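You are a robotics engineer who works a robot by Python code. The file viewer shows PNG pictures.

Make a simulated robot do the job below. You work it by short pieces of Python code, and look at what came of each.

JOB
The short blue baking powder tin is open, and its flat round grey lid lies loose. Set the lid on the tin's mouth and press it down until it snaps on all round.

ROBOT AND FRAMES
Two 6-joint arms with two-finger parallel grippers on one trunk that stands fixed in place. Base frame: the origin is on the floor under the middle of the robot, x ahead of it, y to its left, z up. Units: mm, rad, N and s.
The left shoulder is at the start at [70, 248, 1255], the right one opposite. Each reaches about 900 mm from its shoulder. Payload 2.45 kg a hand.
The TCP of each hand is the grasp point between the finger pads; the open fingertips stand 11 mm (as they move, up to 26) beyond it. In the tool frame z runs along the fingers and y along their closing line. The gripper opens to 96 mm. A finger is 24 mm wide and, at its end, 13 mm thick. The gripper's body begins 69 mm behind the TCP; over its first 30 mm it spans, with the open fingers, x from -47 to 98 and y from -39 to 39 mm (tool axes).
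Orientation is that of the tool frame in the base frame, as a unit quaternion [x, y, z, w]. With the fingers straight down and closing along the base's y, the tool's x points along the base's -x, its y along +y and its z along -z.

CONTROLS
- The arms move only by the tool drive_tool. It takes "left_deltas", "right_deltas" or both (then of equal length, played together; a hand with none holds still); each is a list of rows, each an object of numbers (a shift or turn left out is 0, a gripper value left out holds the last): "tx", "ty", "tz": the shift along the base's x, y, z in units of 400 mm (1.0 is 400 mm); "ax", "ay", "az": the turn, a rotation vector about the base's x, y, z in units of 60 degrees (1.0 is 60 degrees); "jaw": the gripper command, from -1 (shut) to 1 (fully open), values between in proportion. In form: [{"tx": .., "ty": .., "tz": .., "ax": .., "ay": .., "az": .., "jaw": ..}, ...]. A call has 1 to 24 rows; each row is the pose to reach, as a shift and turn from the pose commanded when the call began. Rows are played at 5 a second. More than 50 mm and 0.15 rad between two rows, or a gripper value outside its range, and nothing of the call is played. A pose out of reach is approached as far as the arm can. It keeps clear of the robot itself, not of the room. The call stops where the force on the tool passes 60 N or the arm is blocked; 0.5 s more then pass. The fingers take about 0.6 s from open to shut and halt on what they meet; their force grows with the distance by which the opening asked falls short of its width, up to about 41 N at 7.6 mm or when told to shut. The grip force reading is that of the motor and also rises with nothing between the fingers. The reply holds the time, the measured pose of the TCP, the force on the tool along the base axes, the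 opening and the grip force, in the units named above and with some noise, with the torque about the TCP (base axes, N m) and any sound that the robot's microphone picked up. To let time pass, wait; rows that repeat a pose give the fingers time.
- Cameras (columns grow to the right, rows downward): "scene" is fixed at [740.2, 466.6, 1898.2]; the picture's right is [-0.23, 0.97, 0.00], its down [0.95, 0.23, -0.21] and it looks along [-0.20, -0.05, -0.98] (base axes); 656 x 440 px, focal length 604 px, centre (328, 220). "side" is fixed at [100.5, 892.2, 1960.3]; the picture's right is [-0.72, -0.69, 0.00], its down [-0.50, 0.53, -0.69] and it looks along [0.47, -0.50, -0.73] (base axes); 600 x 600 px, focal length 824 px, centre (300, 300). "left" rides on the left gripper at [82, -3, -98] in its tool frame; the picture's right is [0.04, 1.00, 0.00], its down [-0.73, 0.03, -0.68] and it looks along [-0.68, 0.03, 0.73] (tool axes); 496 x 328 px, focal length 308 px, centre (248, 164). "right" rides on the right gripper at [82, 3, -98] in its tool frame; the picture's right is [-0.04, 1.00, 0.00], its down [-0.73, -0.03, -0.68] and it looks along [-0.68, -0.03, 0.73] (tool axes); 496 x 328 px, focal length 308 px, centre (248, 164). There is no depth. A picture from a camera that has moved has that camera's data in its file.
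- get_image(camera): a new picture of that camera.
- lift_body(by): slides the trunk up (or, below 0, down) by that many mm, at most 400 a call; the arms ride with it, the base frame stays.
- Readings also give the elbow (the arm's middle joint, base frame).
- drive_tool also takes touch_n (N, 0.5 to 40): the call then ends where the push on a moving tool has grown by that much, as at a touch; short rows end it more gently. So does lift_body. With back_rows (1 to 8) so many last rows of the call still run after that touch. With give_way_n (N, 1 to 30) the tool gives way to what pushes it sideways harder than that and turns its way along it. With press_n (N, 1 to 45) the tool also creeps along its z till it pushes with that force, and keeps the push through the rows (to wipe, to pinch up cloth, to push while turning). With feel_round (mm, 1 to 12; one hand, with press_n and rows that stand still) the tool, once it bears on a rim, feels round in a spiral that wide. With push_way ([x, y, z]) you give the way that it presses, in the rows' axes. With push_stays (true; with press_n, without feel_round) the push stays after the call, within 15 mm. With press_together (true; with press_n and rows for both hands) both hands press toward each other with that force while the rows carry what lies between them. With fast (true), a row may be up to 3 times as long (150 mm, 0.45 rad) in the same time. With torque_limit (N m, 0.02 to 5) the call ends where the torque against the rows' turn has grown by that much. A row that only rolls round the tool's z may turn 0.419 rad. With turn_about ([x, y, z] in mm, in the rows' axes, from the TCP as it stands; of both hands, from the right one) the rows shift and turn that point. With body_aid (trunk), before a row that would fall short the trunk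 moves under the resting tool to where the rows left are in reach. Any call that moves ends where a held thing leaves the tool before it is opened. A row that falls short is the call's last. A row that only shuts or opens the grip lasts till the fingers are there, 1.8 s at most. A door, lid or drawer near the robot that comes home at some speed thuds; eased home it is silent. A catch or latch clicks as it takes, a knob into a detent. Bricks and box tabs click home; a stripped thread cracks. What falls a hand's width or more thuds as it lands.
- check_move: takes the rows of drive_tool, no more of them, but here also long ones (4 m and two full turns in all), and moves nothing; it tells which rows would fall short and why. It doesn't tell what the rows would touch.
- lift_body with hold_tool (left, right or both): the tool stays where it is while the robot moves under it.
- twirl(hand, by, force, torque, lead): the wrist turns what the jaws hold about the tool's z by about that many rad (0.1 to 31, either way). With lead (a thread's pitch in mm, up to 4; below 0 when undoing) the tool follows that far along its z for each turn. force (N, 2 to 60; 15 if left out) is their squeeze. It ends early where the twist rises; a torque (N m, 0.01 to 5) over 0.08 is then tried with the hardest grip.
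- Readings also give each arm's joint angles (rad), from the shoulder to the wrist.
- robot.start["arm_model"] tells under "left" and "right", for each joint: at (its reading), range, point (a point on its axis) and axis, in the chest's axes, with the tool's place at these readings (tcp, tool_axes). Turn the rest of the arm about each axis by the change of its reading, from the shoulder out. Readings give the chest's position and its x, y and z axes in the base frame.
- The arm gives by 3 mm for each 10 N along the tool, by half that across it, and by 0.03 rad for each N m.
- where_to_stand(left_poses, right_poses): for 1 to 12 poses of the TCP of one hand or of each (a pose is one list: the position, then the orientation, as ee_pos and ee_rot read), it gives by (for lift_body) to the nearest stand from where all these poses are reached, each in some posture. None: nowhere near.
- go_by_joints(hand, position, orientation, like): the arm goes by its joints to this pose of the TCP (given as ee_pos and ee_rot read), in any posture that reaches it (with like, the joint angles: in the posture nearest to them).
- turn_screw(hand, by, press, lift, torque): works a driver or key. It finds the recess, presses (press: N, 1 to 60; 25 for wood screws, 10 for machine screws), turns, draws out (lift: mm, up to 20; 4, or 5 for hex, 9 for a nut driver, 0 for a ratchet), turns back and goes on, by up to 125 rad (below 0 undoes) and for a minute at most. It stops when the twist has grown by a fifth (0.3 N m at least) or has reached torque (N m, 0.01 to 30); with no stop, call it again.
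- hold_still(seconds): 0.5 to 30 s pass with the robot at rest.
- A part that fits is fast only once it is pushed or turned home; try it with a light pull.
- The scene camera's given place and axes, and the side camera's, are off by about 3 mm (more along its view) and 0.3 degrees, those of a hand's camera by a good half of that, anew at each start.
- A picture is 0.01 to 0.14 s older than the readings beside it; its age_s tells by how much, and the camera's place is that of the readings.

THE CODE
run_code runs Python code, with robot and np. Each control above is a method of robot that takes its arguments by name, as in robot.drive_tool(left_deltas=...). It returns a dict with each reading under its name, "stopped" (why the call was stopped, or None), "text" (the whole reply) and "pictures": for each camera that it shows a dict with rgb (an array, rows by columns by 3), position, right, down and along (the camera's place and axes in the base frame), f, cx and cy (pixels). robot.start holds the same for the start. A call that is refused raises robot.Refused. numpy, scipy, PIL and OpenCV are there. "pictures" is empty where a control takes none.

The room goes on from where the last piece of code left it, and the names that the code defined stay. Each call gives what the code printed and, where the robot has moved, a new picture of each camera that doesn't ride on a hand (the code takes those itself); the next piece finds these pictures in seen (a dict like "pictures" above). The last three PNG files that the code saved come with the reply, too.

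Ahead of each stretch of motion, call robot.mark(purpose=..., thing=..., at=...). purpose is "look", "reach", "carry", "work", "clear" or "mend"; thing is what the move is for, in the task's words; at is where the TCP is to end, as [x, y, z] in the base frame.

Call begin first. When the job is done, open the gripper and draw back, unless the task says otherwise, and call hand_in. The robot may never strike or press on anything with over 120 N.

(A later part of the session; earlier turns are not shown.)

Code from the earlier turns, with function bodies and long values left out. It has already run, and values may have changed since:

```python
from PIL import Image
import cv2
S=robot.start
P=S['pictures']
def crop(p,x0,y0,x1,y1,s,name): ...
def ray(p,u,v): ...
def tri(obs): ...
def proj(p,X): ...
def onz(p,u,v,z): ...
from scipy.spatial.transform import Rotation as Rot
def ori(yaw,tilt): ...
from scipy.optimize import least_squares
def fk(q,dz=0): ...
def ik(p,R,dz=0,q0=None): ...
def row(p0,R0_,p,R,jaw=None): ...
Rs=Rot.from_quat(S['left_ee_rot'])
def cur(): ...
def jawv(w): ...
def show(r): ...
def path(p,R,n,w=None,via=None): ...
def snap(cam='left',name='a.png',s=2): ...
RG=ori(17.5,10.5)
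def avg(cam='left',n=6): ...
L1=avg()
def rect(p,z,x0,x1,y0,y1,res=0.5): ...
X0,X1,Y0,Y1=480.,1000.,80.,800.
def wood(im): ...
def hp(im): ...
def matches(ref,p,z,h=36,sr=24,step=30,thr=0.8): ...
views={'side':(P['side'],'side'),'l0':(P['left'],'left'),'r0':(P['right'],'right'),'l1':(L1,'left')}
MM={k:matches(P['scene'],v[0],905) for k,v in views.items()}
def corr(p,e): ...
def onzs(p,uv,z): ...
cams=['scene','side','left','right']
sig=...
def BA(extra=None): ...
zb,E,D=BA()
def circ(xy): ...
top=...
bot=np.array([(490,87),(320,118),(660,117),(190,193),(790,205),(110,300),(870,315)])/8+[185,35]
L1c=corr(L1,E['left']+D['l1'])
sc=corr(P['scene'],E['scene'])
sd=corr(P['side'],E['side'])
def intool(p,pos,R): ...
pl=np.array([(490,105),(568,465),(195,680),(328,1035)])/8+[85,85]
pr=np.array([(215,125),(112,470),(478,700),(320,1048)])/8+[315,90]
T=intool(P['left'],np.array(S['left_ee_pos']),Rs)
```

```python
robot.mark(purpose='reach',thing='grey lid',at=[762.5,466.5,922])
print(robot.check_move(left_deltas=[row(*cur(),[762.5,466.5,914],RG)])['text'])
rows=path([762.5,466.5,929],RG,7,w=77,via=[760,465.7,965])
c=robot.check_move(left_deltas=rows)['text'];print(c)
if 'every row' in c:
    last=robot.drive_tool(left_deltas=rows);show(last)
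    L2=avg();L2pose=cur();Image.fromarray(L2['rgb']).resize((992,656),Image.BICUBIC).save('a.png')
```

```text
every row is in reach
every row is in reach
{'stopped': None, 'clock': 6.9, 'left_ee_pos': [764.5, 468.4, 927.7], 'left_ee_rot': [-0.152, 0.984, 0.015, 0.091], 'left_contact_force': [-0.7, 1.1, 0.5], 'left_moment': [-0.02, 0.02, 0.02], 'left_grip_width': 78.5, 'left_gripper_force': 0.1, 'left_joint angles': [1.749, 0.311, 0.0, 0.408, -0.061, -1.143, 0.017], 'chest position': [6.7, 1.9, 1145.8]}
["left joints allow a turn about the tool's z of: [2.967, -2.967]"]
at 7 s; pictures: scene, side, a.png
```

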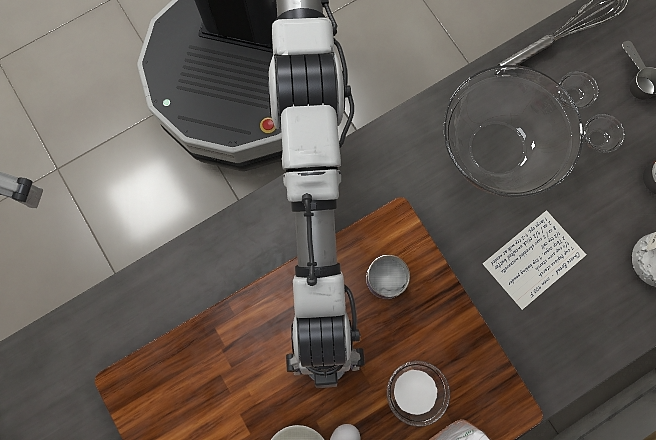

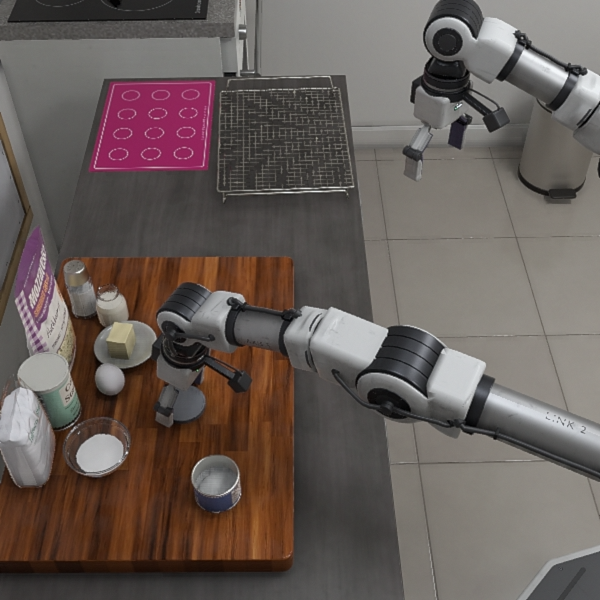

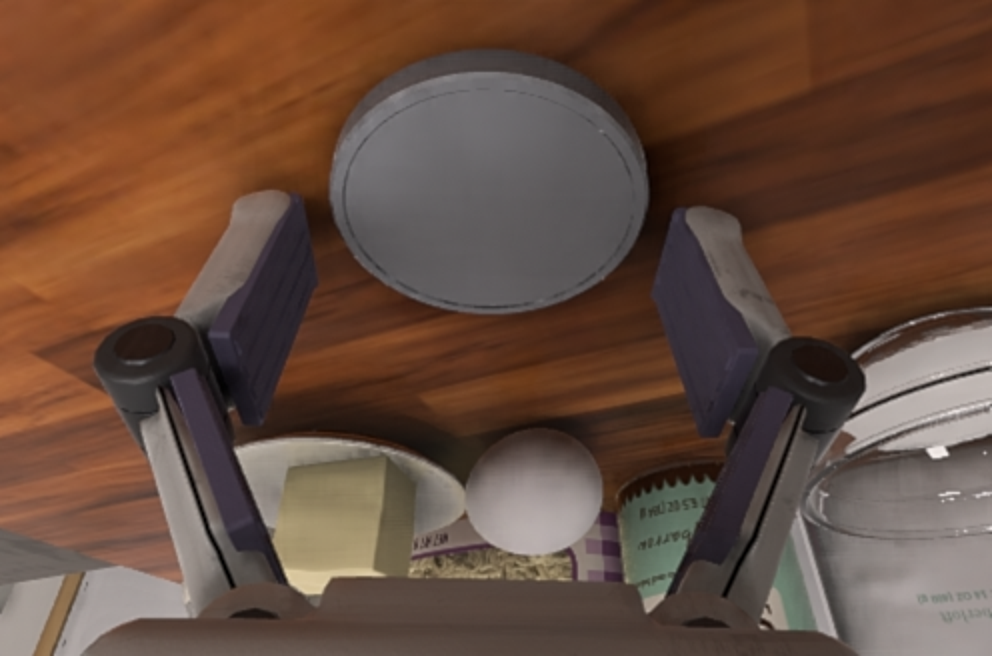

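```python
views['l2']=(L2,'left');MM['l2']=matches(P['scene'],L2,899,h=30,step=20,thr=0.7);MM['l1']=matches(P['scene'],L1,899,h=30,step=20,thr=.75)
print({k:len(v) for k,v in MM.items()})
zb,E,D=BA();print(E,D)
L2c=corr(L2,E['left']+D['l2']);L1c=corr(L1,E['left']+D['l1'])
top2=np.array([(330,190),(649,190),(490,314),(490,72),(380,280),(600,281)])/2
bot2=np.array([(490,49),(400,70),(575,69),(352,115),(626,115)])/2
print('bot',circ(onzs(L1c,bot,zb)[:,:2]),circ(onzs(L2c,bot2,zb)[:,:2]))
for h in [6,7,8,9,10]: print(h,circ(onzs(L1c,top,zb+h)[:,:2]),circ(onzs(L2c,top2,zb+h)[:,:2]))
sc=corr(P['scene'],E['scene']);sd=corr(P['side'],E['side'])
print(tri([(sc,326,361.7),(sd,183.3,403)]))
print(tri([(sc,388.8,275.8),(sd,215.5,475.8)]))
T=intool(L2c,*cur());print(T['position'])
for a,b in [((302,195),(673,209)),((319,283),(652,295))]:
    o,da=ray(T,*np.array(a)/2);o,db=ray(T,*np.array(b)/2)
    s=np.linalg.lstsq(np.c_[-da,db],[0,78.5,0],rcond=None)[0]
    print(o+s[0]*da,o+s[1]*db,cur()[1].apply(o+s[0]*da)+cur()[0],cur()[1].apply(o+s[1]*db)+cur()[0])
r=robot.get_image(camera='left');print(r['text'])
```

```text
{'side': 257, 'l0': 141, 'r0': 111, 'l1': 90, 'l2': 25}
side 0.03500951561833868 0.1285554743009416
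l0 0.054870986572285396 0.1908792824758329
r0 0.03862994632841196 0.07385912123015803
l1 0.040974155726483094 0.06636653984524733
l2 0.06202171352425822 0.23349842652992558
z 897.9570230755231 1.6737863692182342
{'scene': array([  2.138,  -2.376, -10.262,  -0.116,  -0.155,   0.384]), 'side': array([-2.536,  1.23 , -4.29 , -0.124, -0.04 ,  0.22 ]), 'left': array([ 2.2  ,  0.976,  2.164, -0.032, -0.167, -0.084]), 'right': array([-1.401,  0.184, -0.232, -0.126, -0.018,  0.032])} {'side': array([-0.025,  0.012, -0.015, -0.005, -0.002,  0.009]), 'l0': array([ 0.024,  0.093,  0.304, -0.014, -0.02 , -0.033]), 'r0': array([-0.044,  0.006, -0.003, -0.016, -0.002,  0.004]), 'l1': array([-0.135, -0.542, -0.455,  0.055, -0.022,  0.014]), 'l2': array([ 0.179,  0.48 ,  0.183, -0.045,  0.021,  0.009])}
bot (array([764.695, 466.677]), np.float64(34.04257141973589), np.float64(0.1603208385457679)) (array([764.611, 466.959]), np.float64(34.70273281895063), np.float64(0.07427899520144006))
6 (array([767.139, 467.379]), np.float64(35.331043498655795), np.float64(0.1893811127536832)) (array([766.543, 467.546]), np.float64(35.54808485829555), np.float64(0.07300230633495047))
7 (array([766.296, 467.1  ]), np.float64(35.112232434626776), np.float64(0.18820824383481613)) (array([765.651, 467.25 ]), np.float64(35.20559925125427), np.float64(0.0722989705771758))
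8 (array([765.452, 466.822]), np.float64(34.89342137058887), np.float64(0.18703537491595454)) (array([764.759, 466.953]), np.float64(34.863113644211055), np.float64(0.07159563481943768))
9 (array([764.609, 466.543]), np.float64(34.67461030654401), np.float64(0.18586250599708837)) (array([763.868, 466.657]), np.float64(34.5206280371747), np.float64(0.07089229906168536))
10 (array([763.765, 466.264]), np.float64(34.45579924249925), np.float64(0.18468963707822297)) (array([762.976, 466.36 ]), np.float64(34.17814243014158), np.float64(0.07018896330392803))
(array([765.787, 467.051, 904.887]), [np.float64(0.3003658654819355), np.float64(0.3003658654818864)])
(array([611.995, 534.842, 944.41 ]), [np.float64(0.0884596875284886), np.float64(0.08845968752855778)])
[ 79.508  -2.678 -96.298]
[ 10.534 -41.005  17.575] [10.38  37.495 17.481] [770.074 427.191 908.414] [746.503 502.068 908.679]
[-12.35  -40.815  16.701] [-12.601  37.684  16.497] [791.312 434.106 913.475] [767.812 509.004 913.868]
taken
at 7 s; pictures: none, as the robot has not moved
```

```python
def d(x=0,y=0,z=0,w=None):
    r=dict(tx=float(x)/400,ty=float(y)/400,tz=float(z)/400)
    if w is not None:r['jaw']=float(jawv(w))
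    return r
rows=[d(-1,-1,-3),d(-1.8,-1.8,-5.5)]+[d(-1.8,-1.8,-z) for z in np.arange(6.5,14,1.0)]
last=robot.drive_tool(left_deltas=rows,touch_n=2.5);show(last)
L3=snap()
```

```text
{'stopped': "stopped in row 8 (left hand): the force on the tool changed by as much as was asked; the commanded pose now lies on the row's line, as far along as the tool got", 'clock': 9.1, 'left_ee_pos': [762.1, 465.5, 920.2], 'left_ee_rot': [-0.153, 0.984, 0.015, 0.091], 'left_contact_force': [0.0, -0.2, 2.2], 'left_moment': [0.05, 0.02, 0.03], 'left_grip_width': 76.8, 'left_gripper_force': 0.2, 'left_joint angles': [1.77, 0.311, 0.0, 0.478, -0.068, -1.093, 0.023], 'chest position': [6.2, 1.8, 1145.8]}
["left joints allow a turn about the tool's z of: [2.967, -2.967]", "stopped in row 8 (left hand): the force on the tool changed by as much as was asked; the commanded pose now lies on the row's line, as far along as the tool got"]
at 9 s; pictures: scene, side, a.png
```

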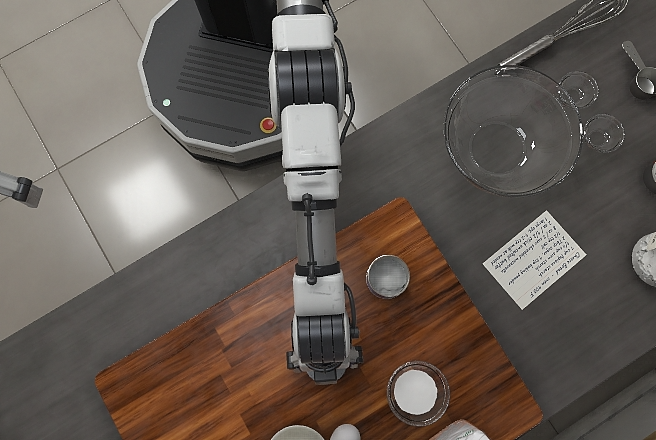

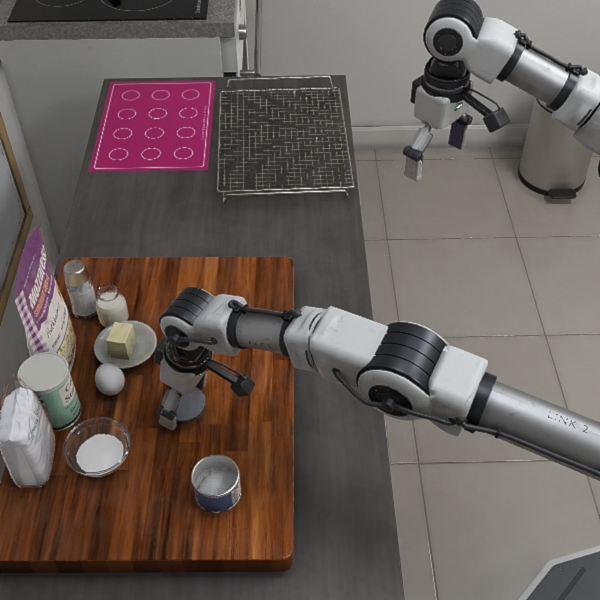

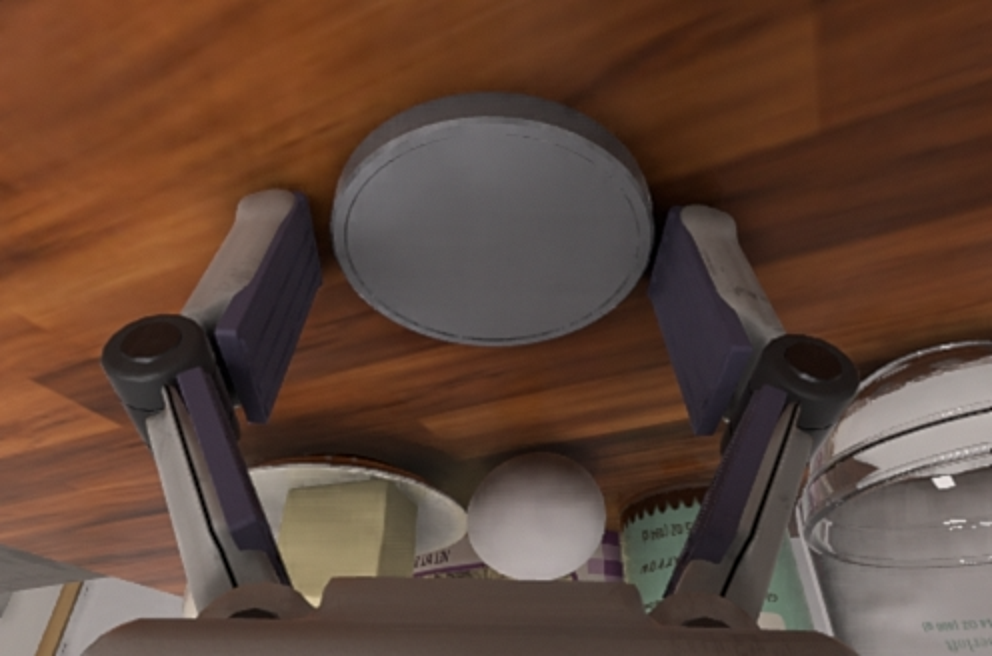

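```python
last=robot.drive_tool(left_deltas=[d(0,.5,1.5,72),d(0,.6,2.5,68),d(0,.6,2.5,64),d(0,.6,2.5,64)]);show(last)
L4=avg();L4pose=cur();Image.fromarray(L4['rgb']).resize((992,656),Image.BICUBIC).save('a.png')
```

```text
{'stopped': None, 'clock': 10.7, 'left_ee_pos': [761.4, 466.2, 922.0], 'left_ee_rot': [-0.154, 0.984, 0.013, 0.089], 'left_contact_force': [-0.4, -0.7, 0.5], 'left_moment': [-0.01, -0.01, 0.0], 'left_grip_width': 71.2, 'left_gripper_force': 31.5, 'left_joint angles': [1.758, 0.311, 0.0, 0.443, -0.063, -1.121, 0.019], 'chest position': [6.7, 2.0, 1145.8]}
["left joints allow a turn about the tool's z of: [2.967, -2.967]"]
at 11 s; pictures: scene, side, a.png
```

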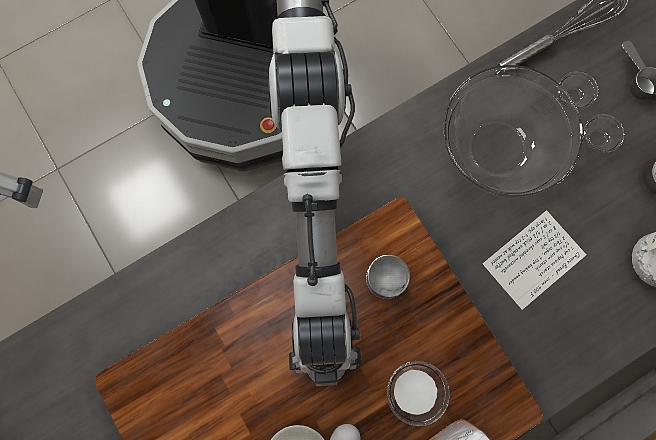

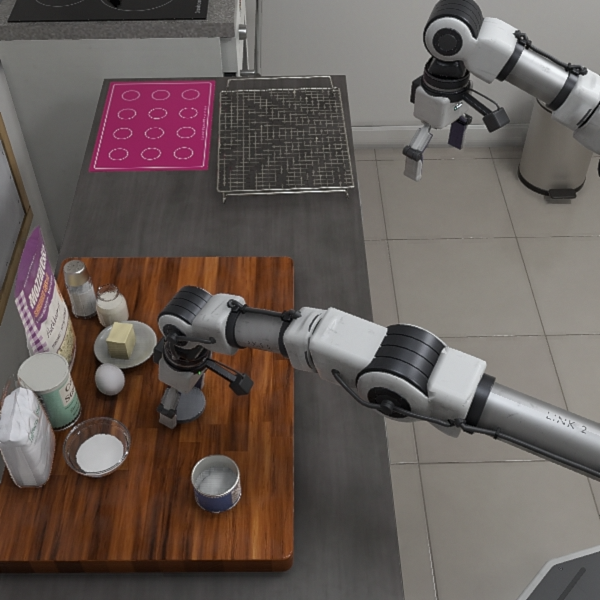

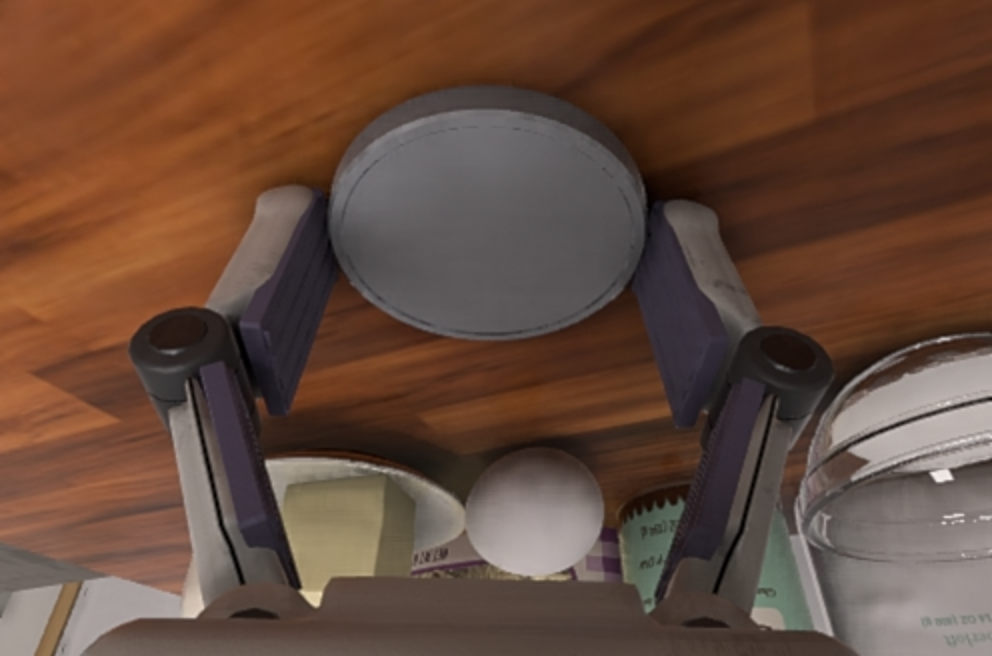

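```python
robot.mark(purpose='carry',thing='grey lid',at=[609,534,966])
p0,Ra=cur();B=[p0,p0+[-3,0,75],np.array([690,500,1005.]),np.array([609,534,990.])]
rows=[]
for i in range(1,13):
    s=i/12;s=s*s*(3-2*s)
    rows.append(row(p0,Ra,(1-s)**3*B[0]+3*s*(1-s)**2*B[1]+3*s*s*(1-s)*B[2]+s**3*B[3],Ra))
c=robot.check_move(left_deltas=rows)['text'];print(c)
if 'every row' in c:
    last=robot.drive_tool(left_deltas=rows);show(last)
    L5=avg();L5pose=cur();Image.fromarray(L5['rgb']).resize((992,656),Image.BICUBIC).save('a.png')
```

```text
every row is in reach
{'stopped': None, 'clock': 13.4, 'left_ee_pos': [608.6, 534.2, 990.5], 'left_ee_rot': [-0.154, 0.984, 0.012, 0.09], 'left_contact_force': [-0.4, 0.6, -1.0], 'left_moment': [-0.03, 0.0, 0.0], 'left_grip_width': 71.2, 'left_gripper_force': 31.5, 'left_joint angles': [2.4, 0.628, 0.0, 1.389, -0.593, -0.798, 0.208], 'chest position': [3.7, 2.5, 1145.7]}
["left joints allow a turn about the tool's z of: [3.142, -2.793]"]
at 13 s; pictures: scene, side, a.png
```

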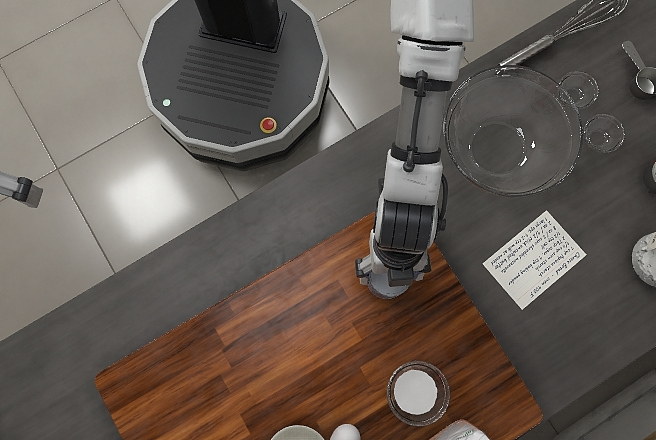

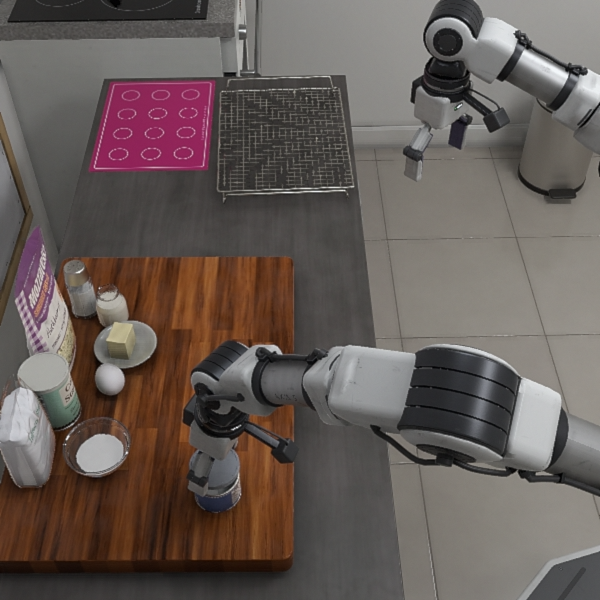

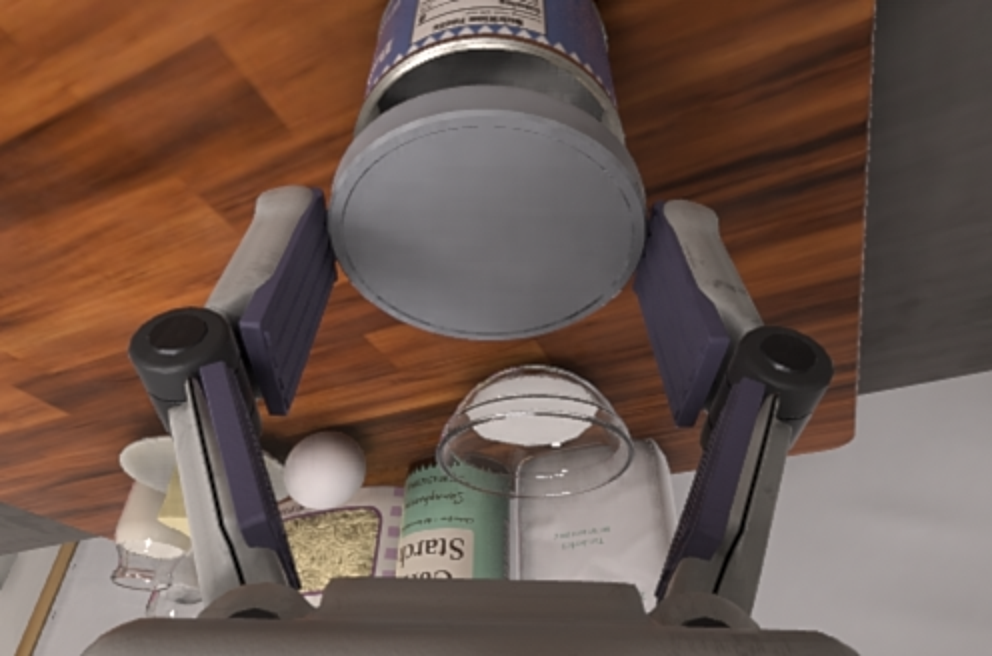

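```python
views['l5']=(L5,'left');MM['l5']=matches(P['scene'],L5,898,h=30,step=24,thr=0.75)
zb,E,D=BA();print(E,D)
sc=corr(P['scene'],E['scene']);sd=corr(P['side'],E['side'])
print(tri([(sc,326,361.7),(sd,183.3,403)]))
print(tri([(sc,388.8,275.8),(sd,215.5,475.8)]))
crop(L5,155,0,335,180,6,'a.png')
SD5=avg('side');crop(SD5,175,430,265,525,10,'b.png')
```

```text
side 0.03502207262106041 0.12863400957947863
l0 0.05459203395115531 0.1896179096693236
r0 0.0378981293835403 0.0744815169711647
l1 0.04056625247171594 0.06918381392667246
l2 0.06272167691125982 0.23488395804557508
l5 0.058558574669189296 0.12398496724371746
z 897.373297885218 1.5912677687725374
{'scene': array([  2.011,  -2.501, -10.477,  -0.127,  -0.158,   0.35 ]), 'side': array([-2.127,  1.25 , -4.792, -0.127, -0.059,  0.193]), 'left': array([ 2.08 ,  0.726,  2.465, -0.029, -0.184, -0.106]), 'right': array([-1.631,  0.18 , -0.131, -0.135, -0.021,  0.009])} {'side': array([-0.021,  0.012, -0.017, -0.005, -0.002,  0.008]), 'l0': array([ 0.016,  0.098,  0.243, -0.025, -0.005, -0.034]), 'r0': array([-0.051,  0.006, -0.002, -0.017, -0.003,  0.001]), 'l1': array([-0.062, -0.614, -0.465,  0.058, -0.   ,  0.01 ]), 'l2': array([ 0.235,  0.416,  0.188, -0.038,  0.03 ,  0.007]), 'l5': array([-0.125,  0.123,  0.069,  0.001, -0.048,  0.005])}
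(array([765.929, 467.033, 904.32 ]), [np.float64(0.3044871221452213), np.float64(0.3044871221450927)])
(array([611.974, 534.785, 943.886]), [np.float64(0.0857489450838953), np.float64(0.08574894508389948)])
at 13 s; pictures: a.png, b.png
```

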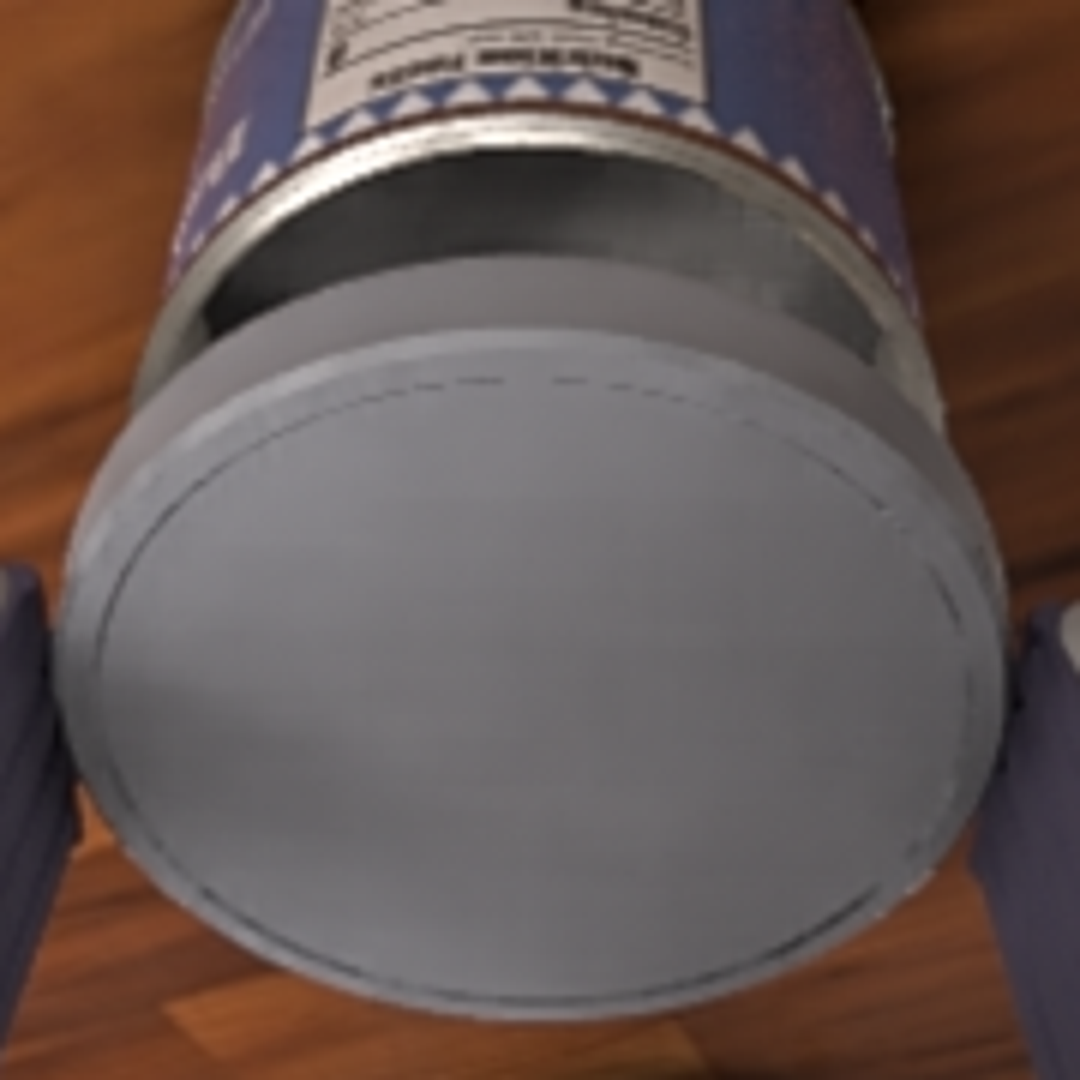

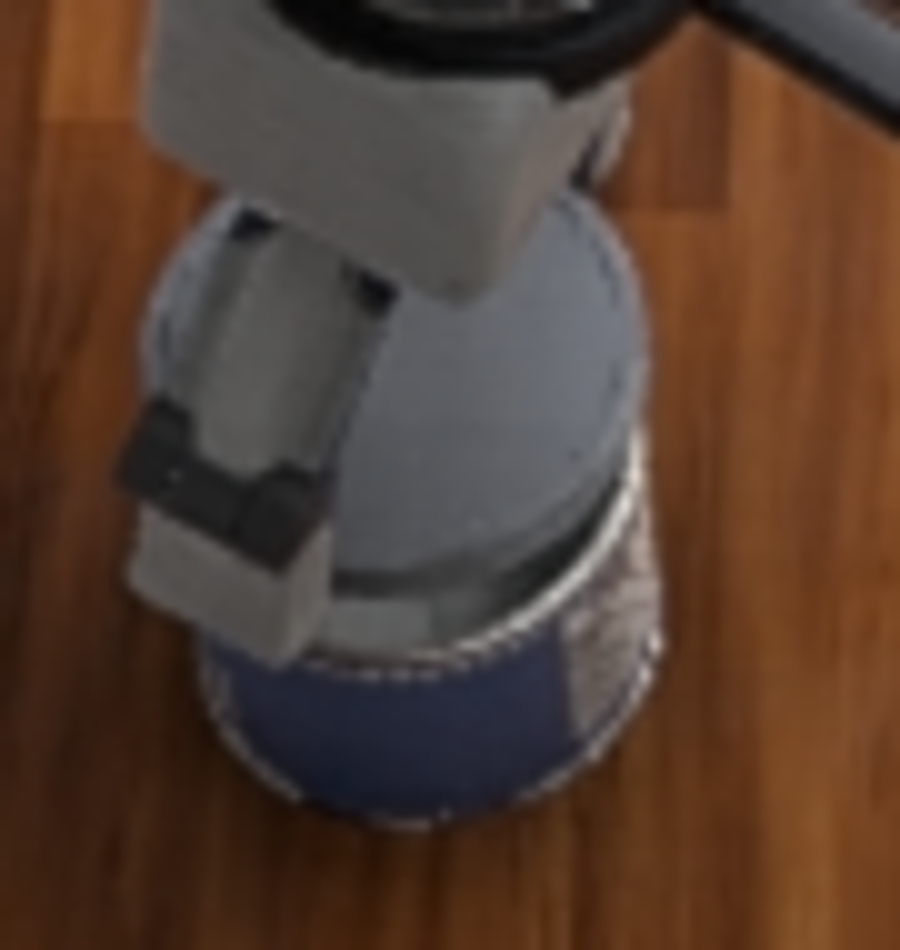

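```python
L5c=corr(L5,E['left']+D['l5']);L4c=corr(L4,E['left']+D['l2'])
top5=np.array([(55,660),(1003,680),(540,1022),(530,330),(130,860),(300,975),(800,965),(930,870),(300,375),(780,380)])/6+[155,0]
bot5=np.array([(530,254),(210,345),(880,370),(350,280),(700,280),(130,420),(945,440)])/6+[155,0]
rim_in=np.array([(530,150),(400,170),(280,230),(205,315),(700,182),(800,243),(880,335)])/6+[155,0]
rim_out=np.array([(530,110),(400,128),(280,180),(175,290),(135,390),(700,142),(800,202),(900,300),(943,410)])/6+[155,0]
print('on board',circ(onzs(L4c,bot5,zb)[:,:2]),circ(onzs(L4c,top5,zb+8)[:,:2]))
zl=zb+L5pose[0][2]-L4pose[0][2]
print('lid',zl,circ(onzs(L5c,bot5,zl)[:,:2]),circ(onzs(L5c,top5,zl+8)[:,:2]))
for z in [942,944,946,948]: print(z,circ(onzs(L5c,rim_in,z)[:,:2]),circ(onzs(L5c,rim_out,z-2.5)[:,:2]))
def overlay(p,circs,box,s,name):
    x0,y0,x1,y1=box;im=np.array(Image.fromarray(p['rgb'][y0:y1,x0:x1]).resize(((x1-x0)*s,(y1-y0)*s),Image.BICUBIC))
    t=np.linspace(0,2*np.pi,72)
    for c,r,col in circs:
        uv=(proj(p,np.array(c)+r*np.c_[np.cos(t),np.sin(t),0*t])-[x0,y0])*s
        for u,v in uv: cv2.circle(im,(int(u),int(v)),2,col,-1)
    Image.fromarray(im).save(name)
C=[([612,534.8,943.9],33.3,(255,0,0)),([612,534.8,zb+1],33.3,(0,255,0))]
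overlay(sc,C,(355,245,420,310),10,'a.png');overlay(sd,C,(180,445,255,520),10,'b.png');overlay(L5c,C,(155,0,335,120),6,'c.png')
```

```text
on board (array([766.606, 468.692]), np.float64(35.49865542246377), np.float64(0.05139175920165045)) (array([765.96 , 468.217]), np.float64(34.59715652632655), np.float64(0.24851361439644515))
lid 965.8732978852181 (array([611.699, 535.088]), np.float64(35.64146665721832), np.float64(0.0509464896104286)) (array([611.177, 534.662]), np.float64(34.83692866086962), np.float64(0.26682011346093976))
942 (array([614.133, 535.761]), np.float64(31.654191006508917), np.float64(0.06156320626578811)) (array([616.041, 536.212]), np.float64(35.10182239999137), np.float64(0.17807196159549446))
944 (array([612.611, 535.267]), np.float64(31.160535295296874), np.float64(0.060603111333395486)) (array([614.518, 535.721]), np.float64(34.56486738939416), np.float64(0.17534798245454422))
946 (array([611.089, 534.773]), np.float64(30.66687958408237), np.float64(0.05964301640102782)) (array([612.996, 535.23 ]), np.float64(34.02791237879106), np.float64(0.17262400331364802))
948 (array([609.566, 534.279]), np.float64(30.173223872856607), np.float64(0.05868292146866444)) (array([611.474, 534.738]), np.float64(33.49095736819915), np.float64(0.16990002417274994))
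at 13 s; pictures: a.png, b.png, c.png
```

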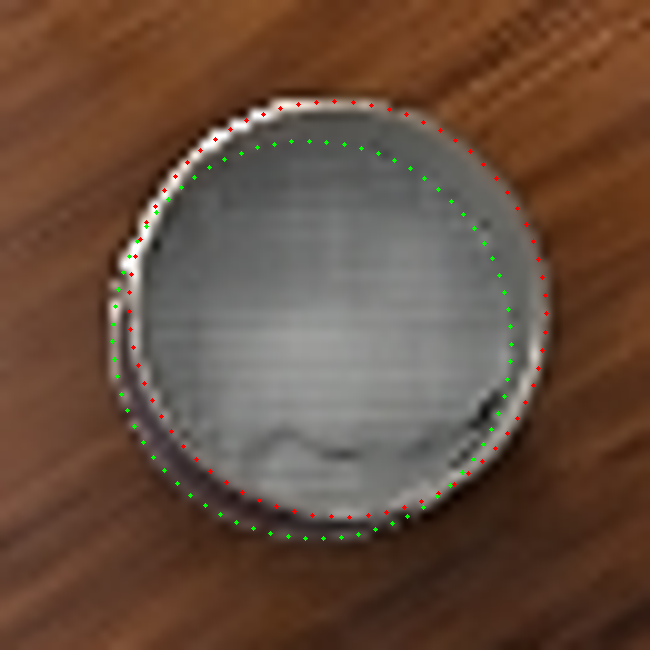

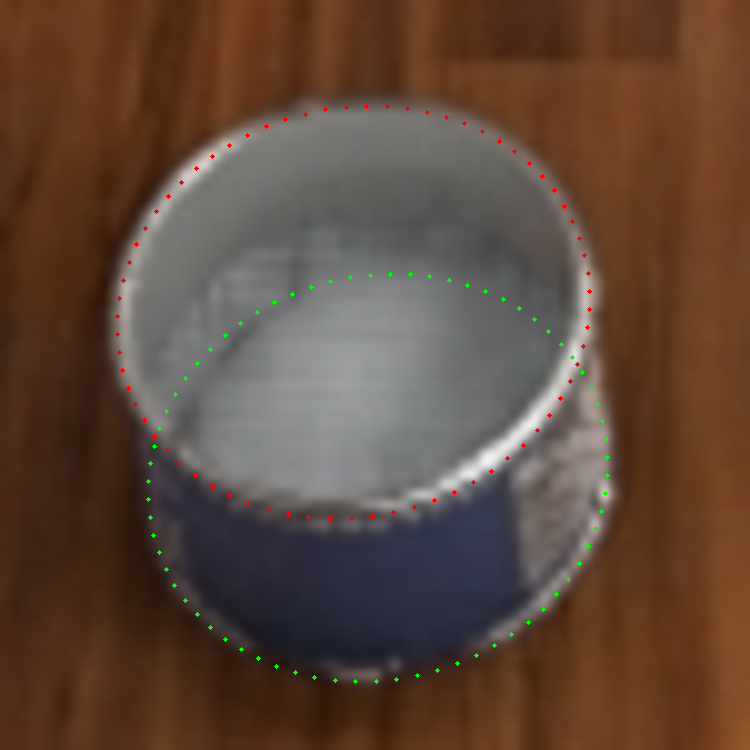

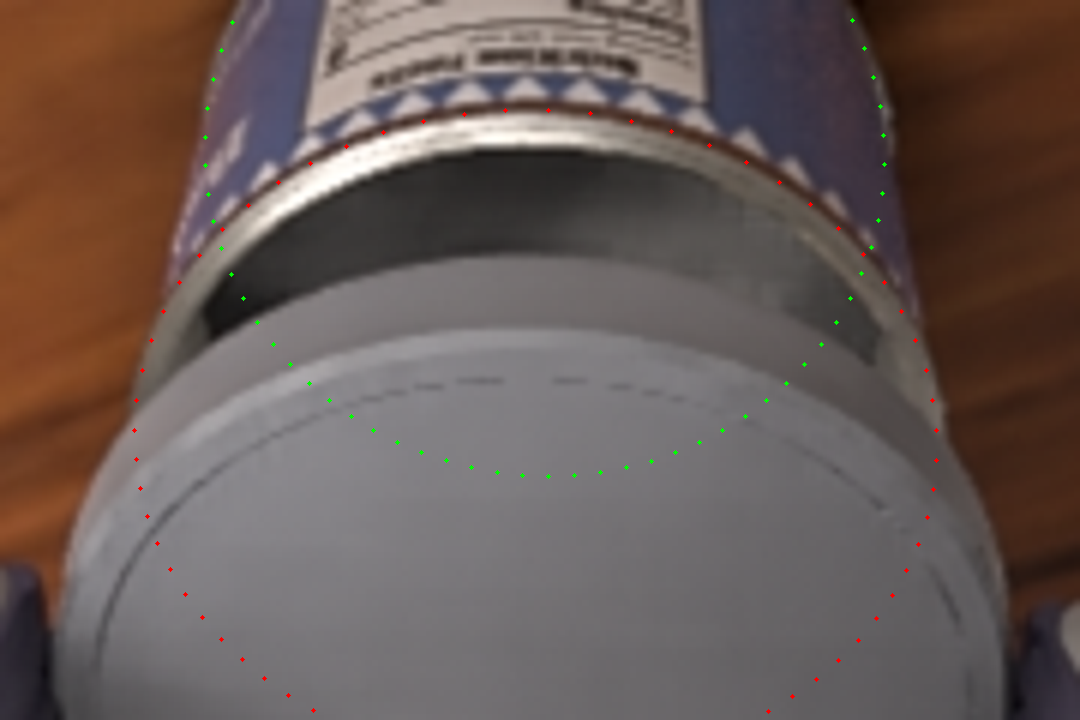

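```python
rows=[d(.3,0,-5),d(.6,.1,-10),d(.6,.1,-14),d(.6,.1,-17)]+[d(.6,.1,-z) for z in np.arange(18.5,32,1.3)]
last=robot.drive_tool(left_deltas=rows,touch_n=3);show(last)
L6=avg();L6pose=cur();Image.fromarray(L6['rgb']).resize((992,656),Image.BICUBIC).save('a.png')
SD6=avg('side');crop(SD6,175,430,265,525,10,'b.png')
```

```text
{'stopped': "stopped in row 12 (left hand): the force on the tool changed by as much as was asked; the commanded pose now lies on the row's line, as far along as the tool got", 'clock': 16.2, 'left_ee_pos': [608.4, 534.0, 964.5], 'left_ee_rot': [-0.154, 0.984, 0.013, 0.09], 'left_contact_force': [0.4, 0.0, 1.1], 'left_moment': [0.02, -0.01, 0.01], 'left_grip_width': 71.2, 'left_gripper_force': 31.0, 'left_joint angles': [2.353, 0.63, 0.0, 1.395, -0.593, -0.747, 0.211], 'chest position': [3.8, 2.3, 1145.7]}
["left joints allow a turn about the tool's z of: [3.142, -2.793]", "stopped in row 12 (left hand): the force on the tool changed by as much as was asked; the commanded pose now lies on the row's line, as far along as the tool got"]
at 16 s; pictures: scene, side, a.png, b.png
```

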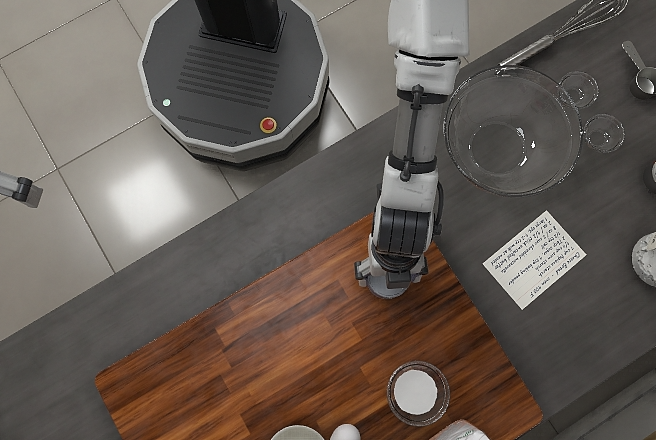

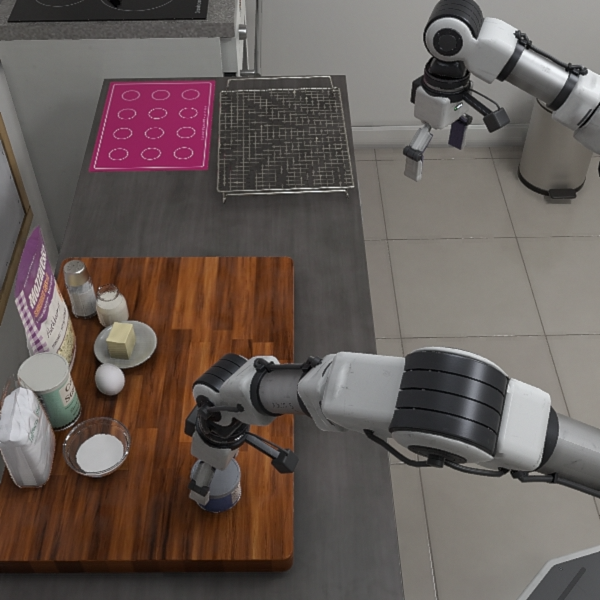

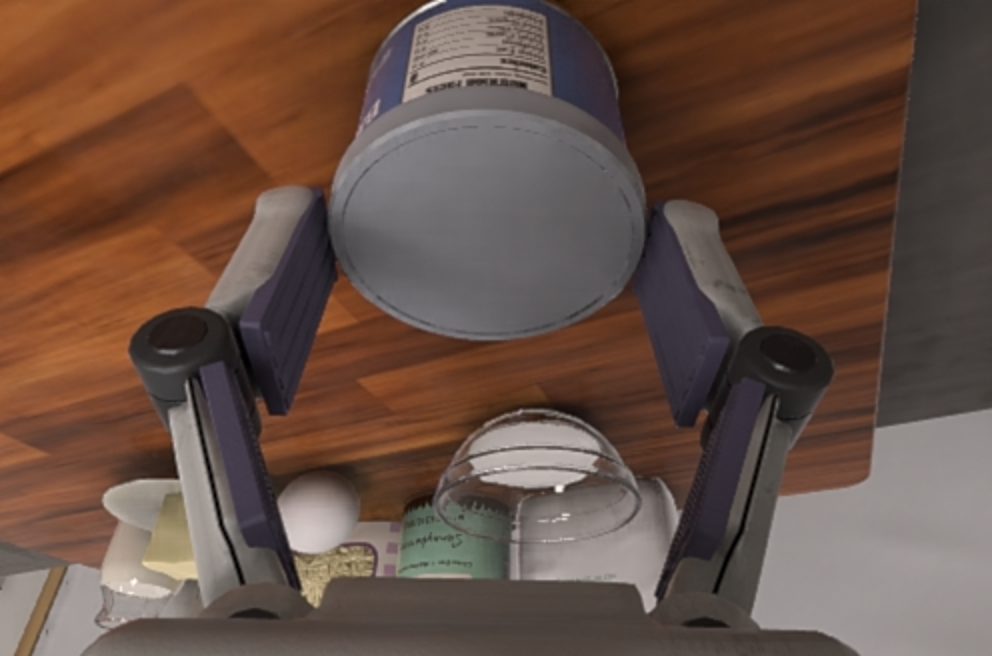

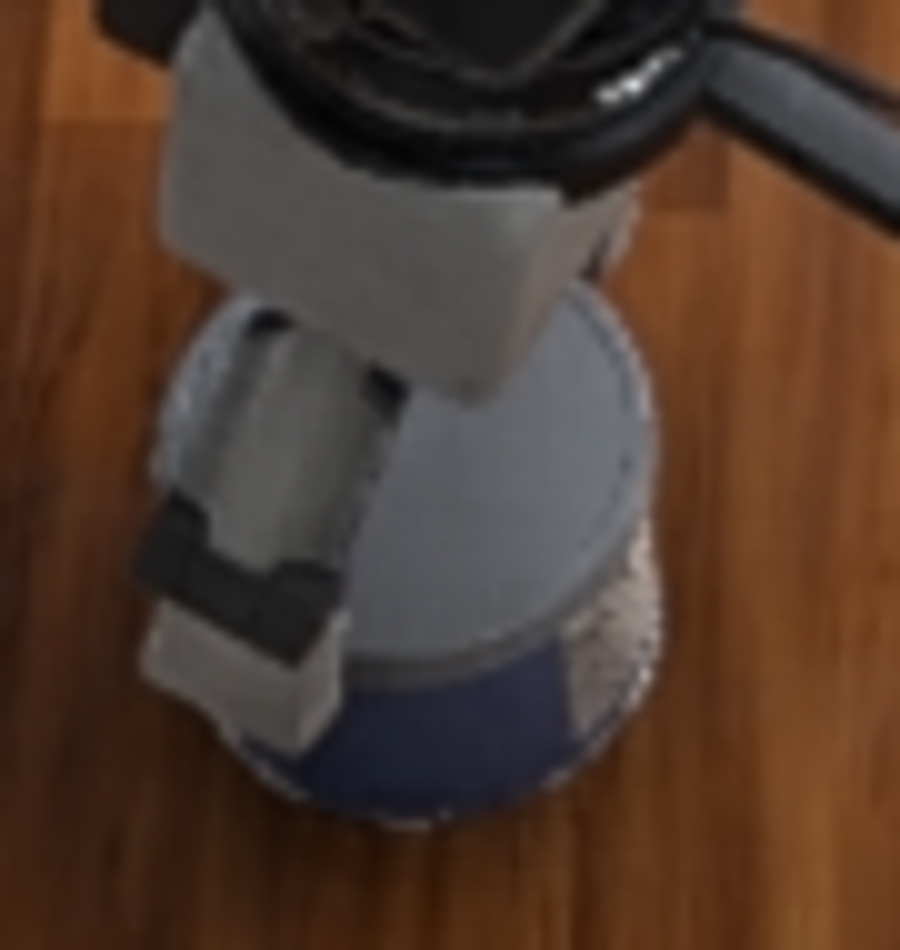

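```python
robot.mark(purpose='work',thing='grey lid',at=[608.5,534,961])
last=robot.drive_tool(left_deltas=[d(w=60)]*6,press_n=30,push_way=[0,0,-1]);show(last)
L7=avg();L7pose=cur();Image.fromarray(L7['rgb']).resize((992,656),Image.BICUBIC).save('a.png')
SD7=avg('side');crop(SD7,175,430,265,525,10,'b.png')
```

```text
{'stopped': None, 'clock': 18.5, 'left_ee_pos': [608.7, 533.5, 958.0], 'left_ee_rot': [-0.155, 0.983, 0.014, 0.095], 'left_contact_force': [-1.7, 3.3, 27.9], 'left_moment': [0.04, -0.03, 0.1], 'left_grip_width': 70.3, 'left_gripper_force': 37.5, 'left_joint angles': [2.325, 0.632, 0.0, 1.384, -0.583, -0.721, 0.204], 'chest position': [2.7, 1.2, 1146.0]}
["left joints allow a turn about the tool's z of: [3.142, -2.793]", 'heard: snap']
at 19 s; pictures: scene, side, a.png, b.png
```

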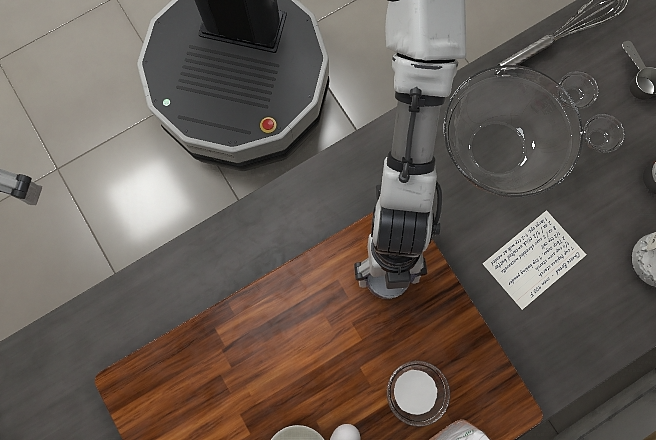

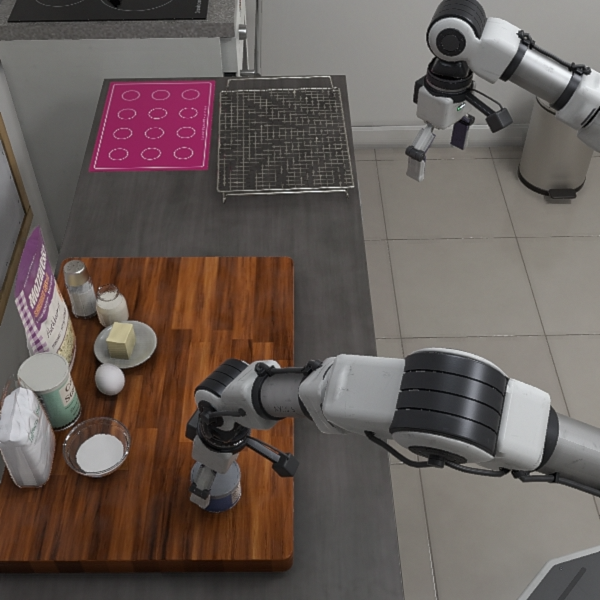

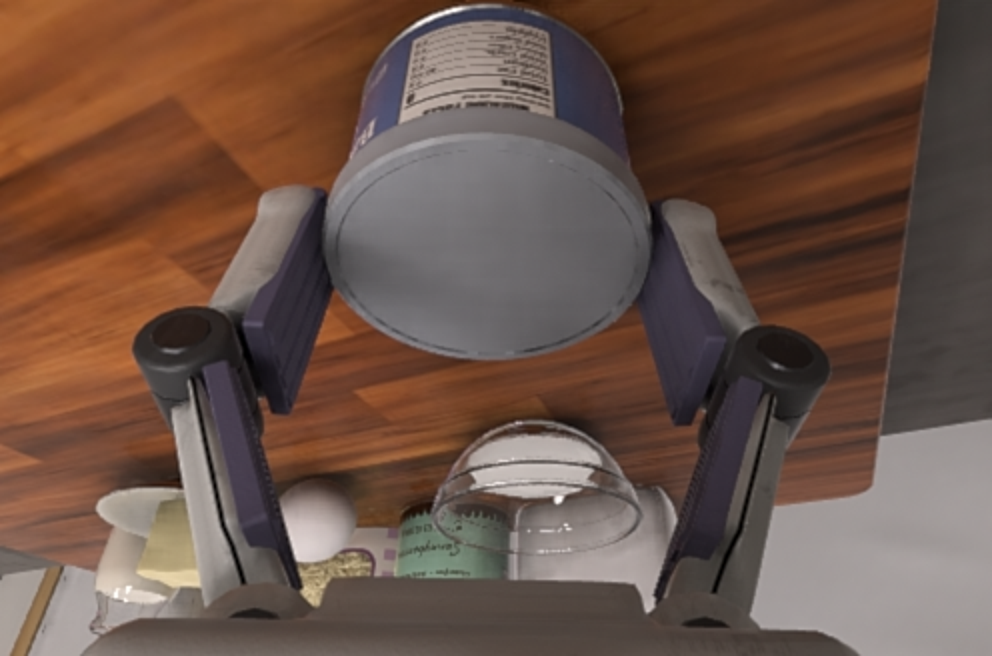

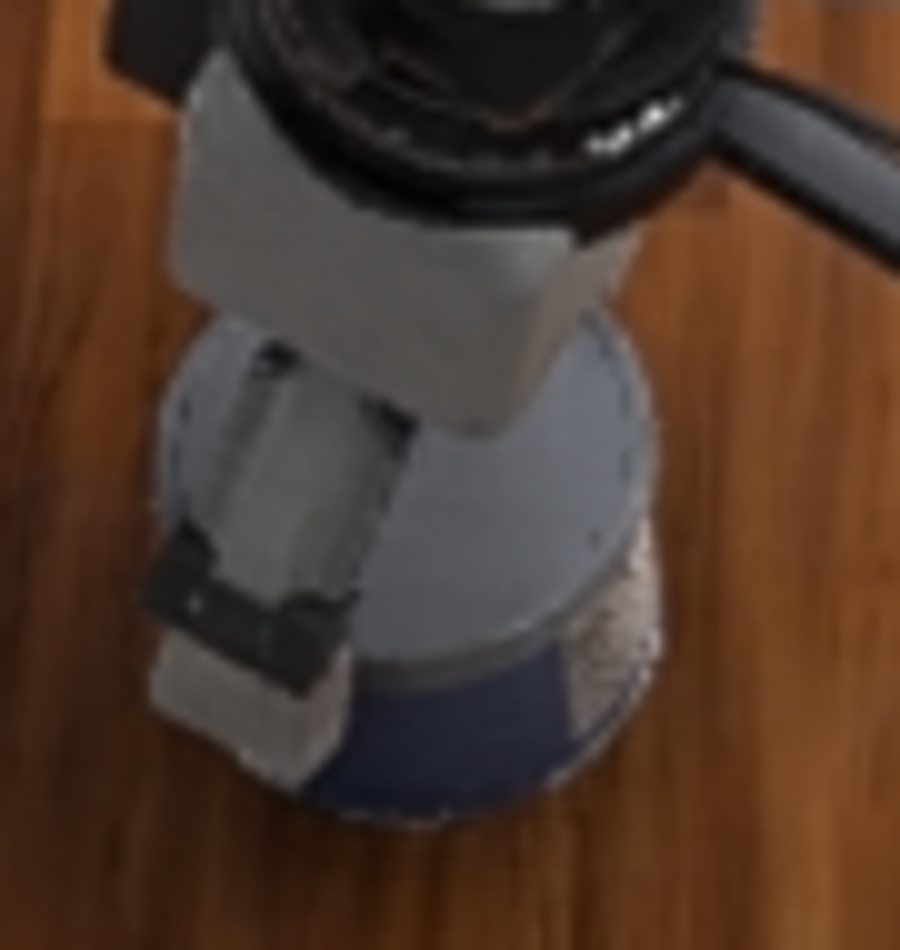

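```python
for k,L in [('l6',L6),('l7',L7)]:
    views[k]=(L,'left');MM[k]=matches(P['scene'],L,898,h=30,step=24,thr=0.75)
zb,E,D=BA();print(E['left'],{k:D[k] for k in ['l5','l6','l7']})
from scipy.ndimage import map_coordinates,gaussian_filter1d
def groove(p,c,r=31.5):
    g=p['rgb'].astype(float).mean(2);pts=[]
    for t in np.linspace(0,2*np.pi,240,endpoint=False):
        rr=np.arange(r-2.5,r+2.5,.05);X=np.array(c)+np.outer(rr,[np.cos(t),np.sin(t),0]);uv=proj(p,X)
        v=map_coordinates(g,[uv[:,1]-.5,uv[:,0]-.5],order=3,prefilter=False)
        s=np.minimum(v[:-28],v[28:])-v[14:-14];i=s.argmax()
        if s[i]>2: pts.append(uv[i+14])
    return np.array(pts)
def fitring(p,pts,c,r):
    def f(x):
        n=np.array([x[3],x[4],1.]);dd=p['along']+np.outer((pts[:,0]-p['cx'])/p['f'],p['right'])+np.outer((pts[:,1]-p['cy'])/p['f'],p['down'])
        X=p['position']+dd*(((x[:3]-p['position'])@n)/(dd@n))[:,None]
        return np.linalg.norm(X-x[:3],axis=1)-r
    s=least_squares(f,np.r_[c,0,0],loss='cauchy',f_scale=.15);return s.x[:3],np.degrees(s.x[3:]),np.median(abs(s.fun)),len(pts)
for k,L,z in [('l5',L5,974),('l6',L6,948),('l7',L7,947)]:
    p=corr(L,E['left']+D[k]);c=[611.4,534.8,z];pts=groove(p,c);print(k,circ(onzs(p,pts,z)[:,:2]),fitring(p,pts,c,31.8))
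crop(L7,155,0,335,190,5,'a.png');crop(L6,155,0,335,190,5,'b.png')
```

```text
side 0.03484094095091368 0.1285487568918883
l0 0.056054844481420826 0.18995350315505888
r0 0.03702474355991485 0.0743759468900305
l1 0.042887663474246975 0.06929815290134154
l2 0.0589572080265736 0.23480760522760097
l5 0.05936338017173452 0.1240527986797381
l6 0.06452796874676853 0.16978680718180603
l7 0.05657918011918291 0.1750659535361126
z 897.4074197549846 1.5142560218484102
[ 2.081  1.008  2.639 -0.036 -0.16  -0.114] {'l5': array([-0.203,  0.013,  0.042,  0.015, -0.059, -0.005]), 'l6': array([ 0.156,  0.483,  0.19 , -0.008,  0.013,  0.081]), 'l7': array([ 0.057, -0.155, -0.198, -0.038,  0.027, -0.045])}
l5 (array([611.409, 534.972]), np.float64(31.835674583624332), np.float64(0.09422868129161172)) (array([611.142, 534.919, 974.295]), array([0.15 , 0.148]), np.float64(0.041589351917206585), 184)
l6 (array([612.781, 535.004]), np.float64(32.16940792132634), np.float64(0.254547476964504)) (array([611.557, 534.576, 949.351]), array([0.414, 0.044]), np.float64(0.05262842952144098), 152)
l7 (array([613.125, 534.996]), np.float64(32.07877187334793), np.float64(0.16887521895587457)) (array([612.077, 534.629, 948.031]), array([ 0.527, -0.068]), np.float64(0.05055854805902804), 144)
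at 19 s; pictures: a.png, b.png
```

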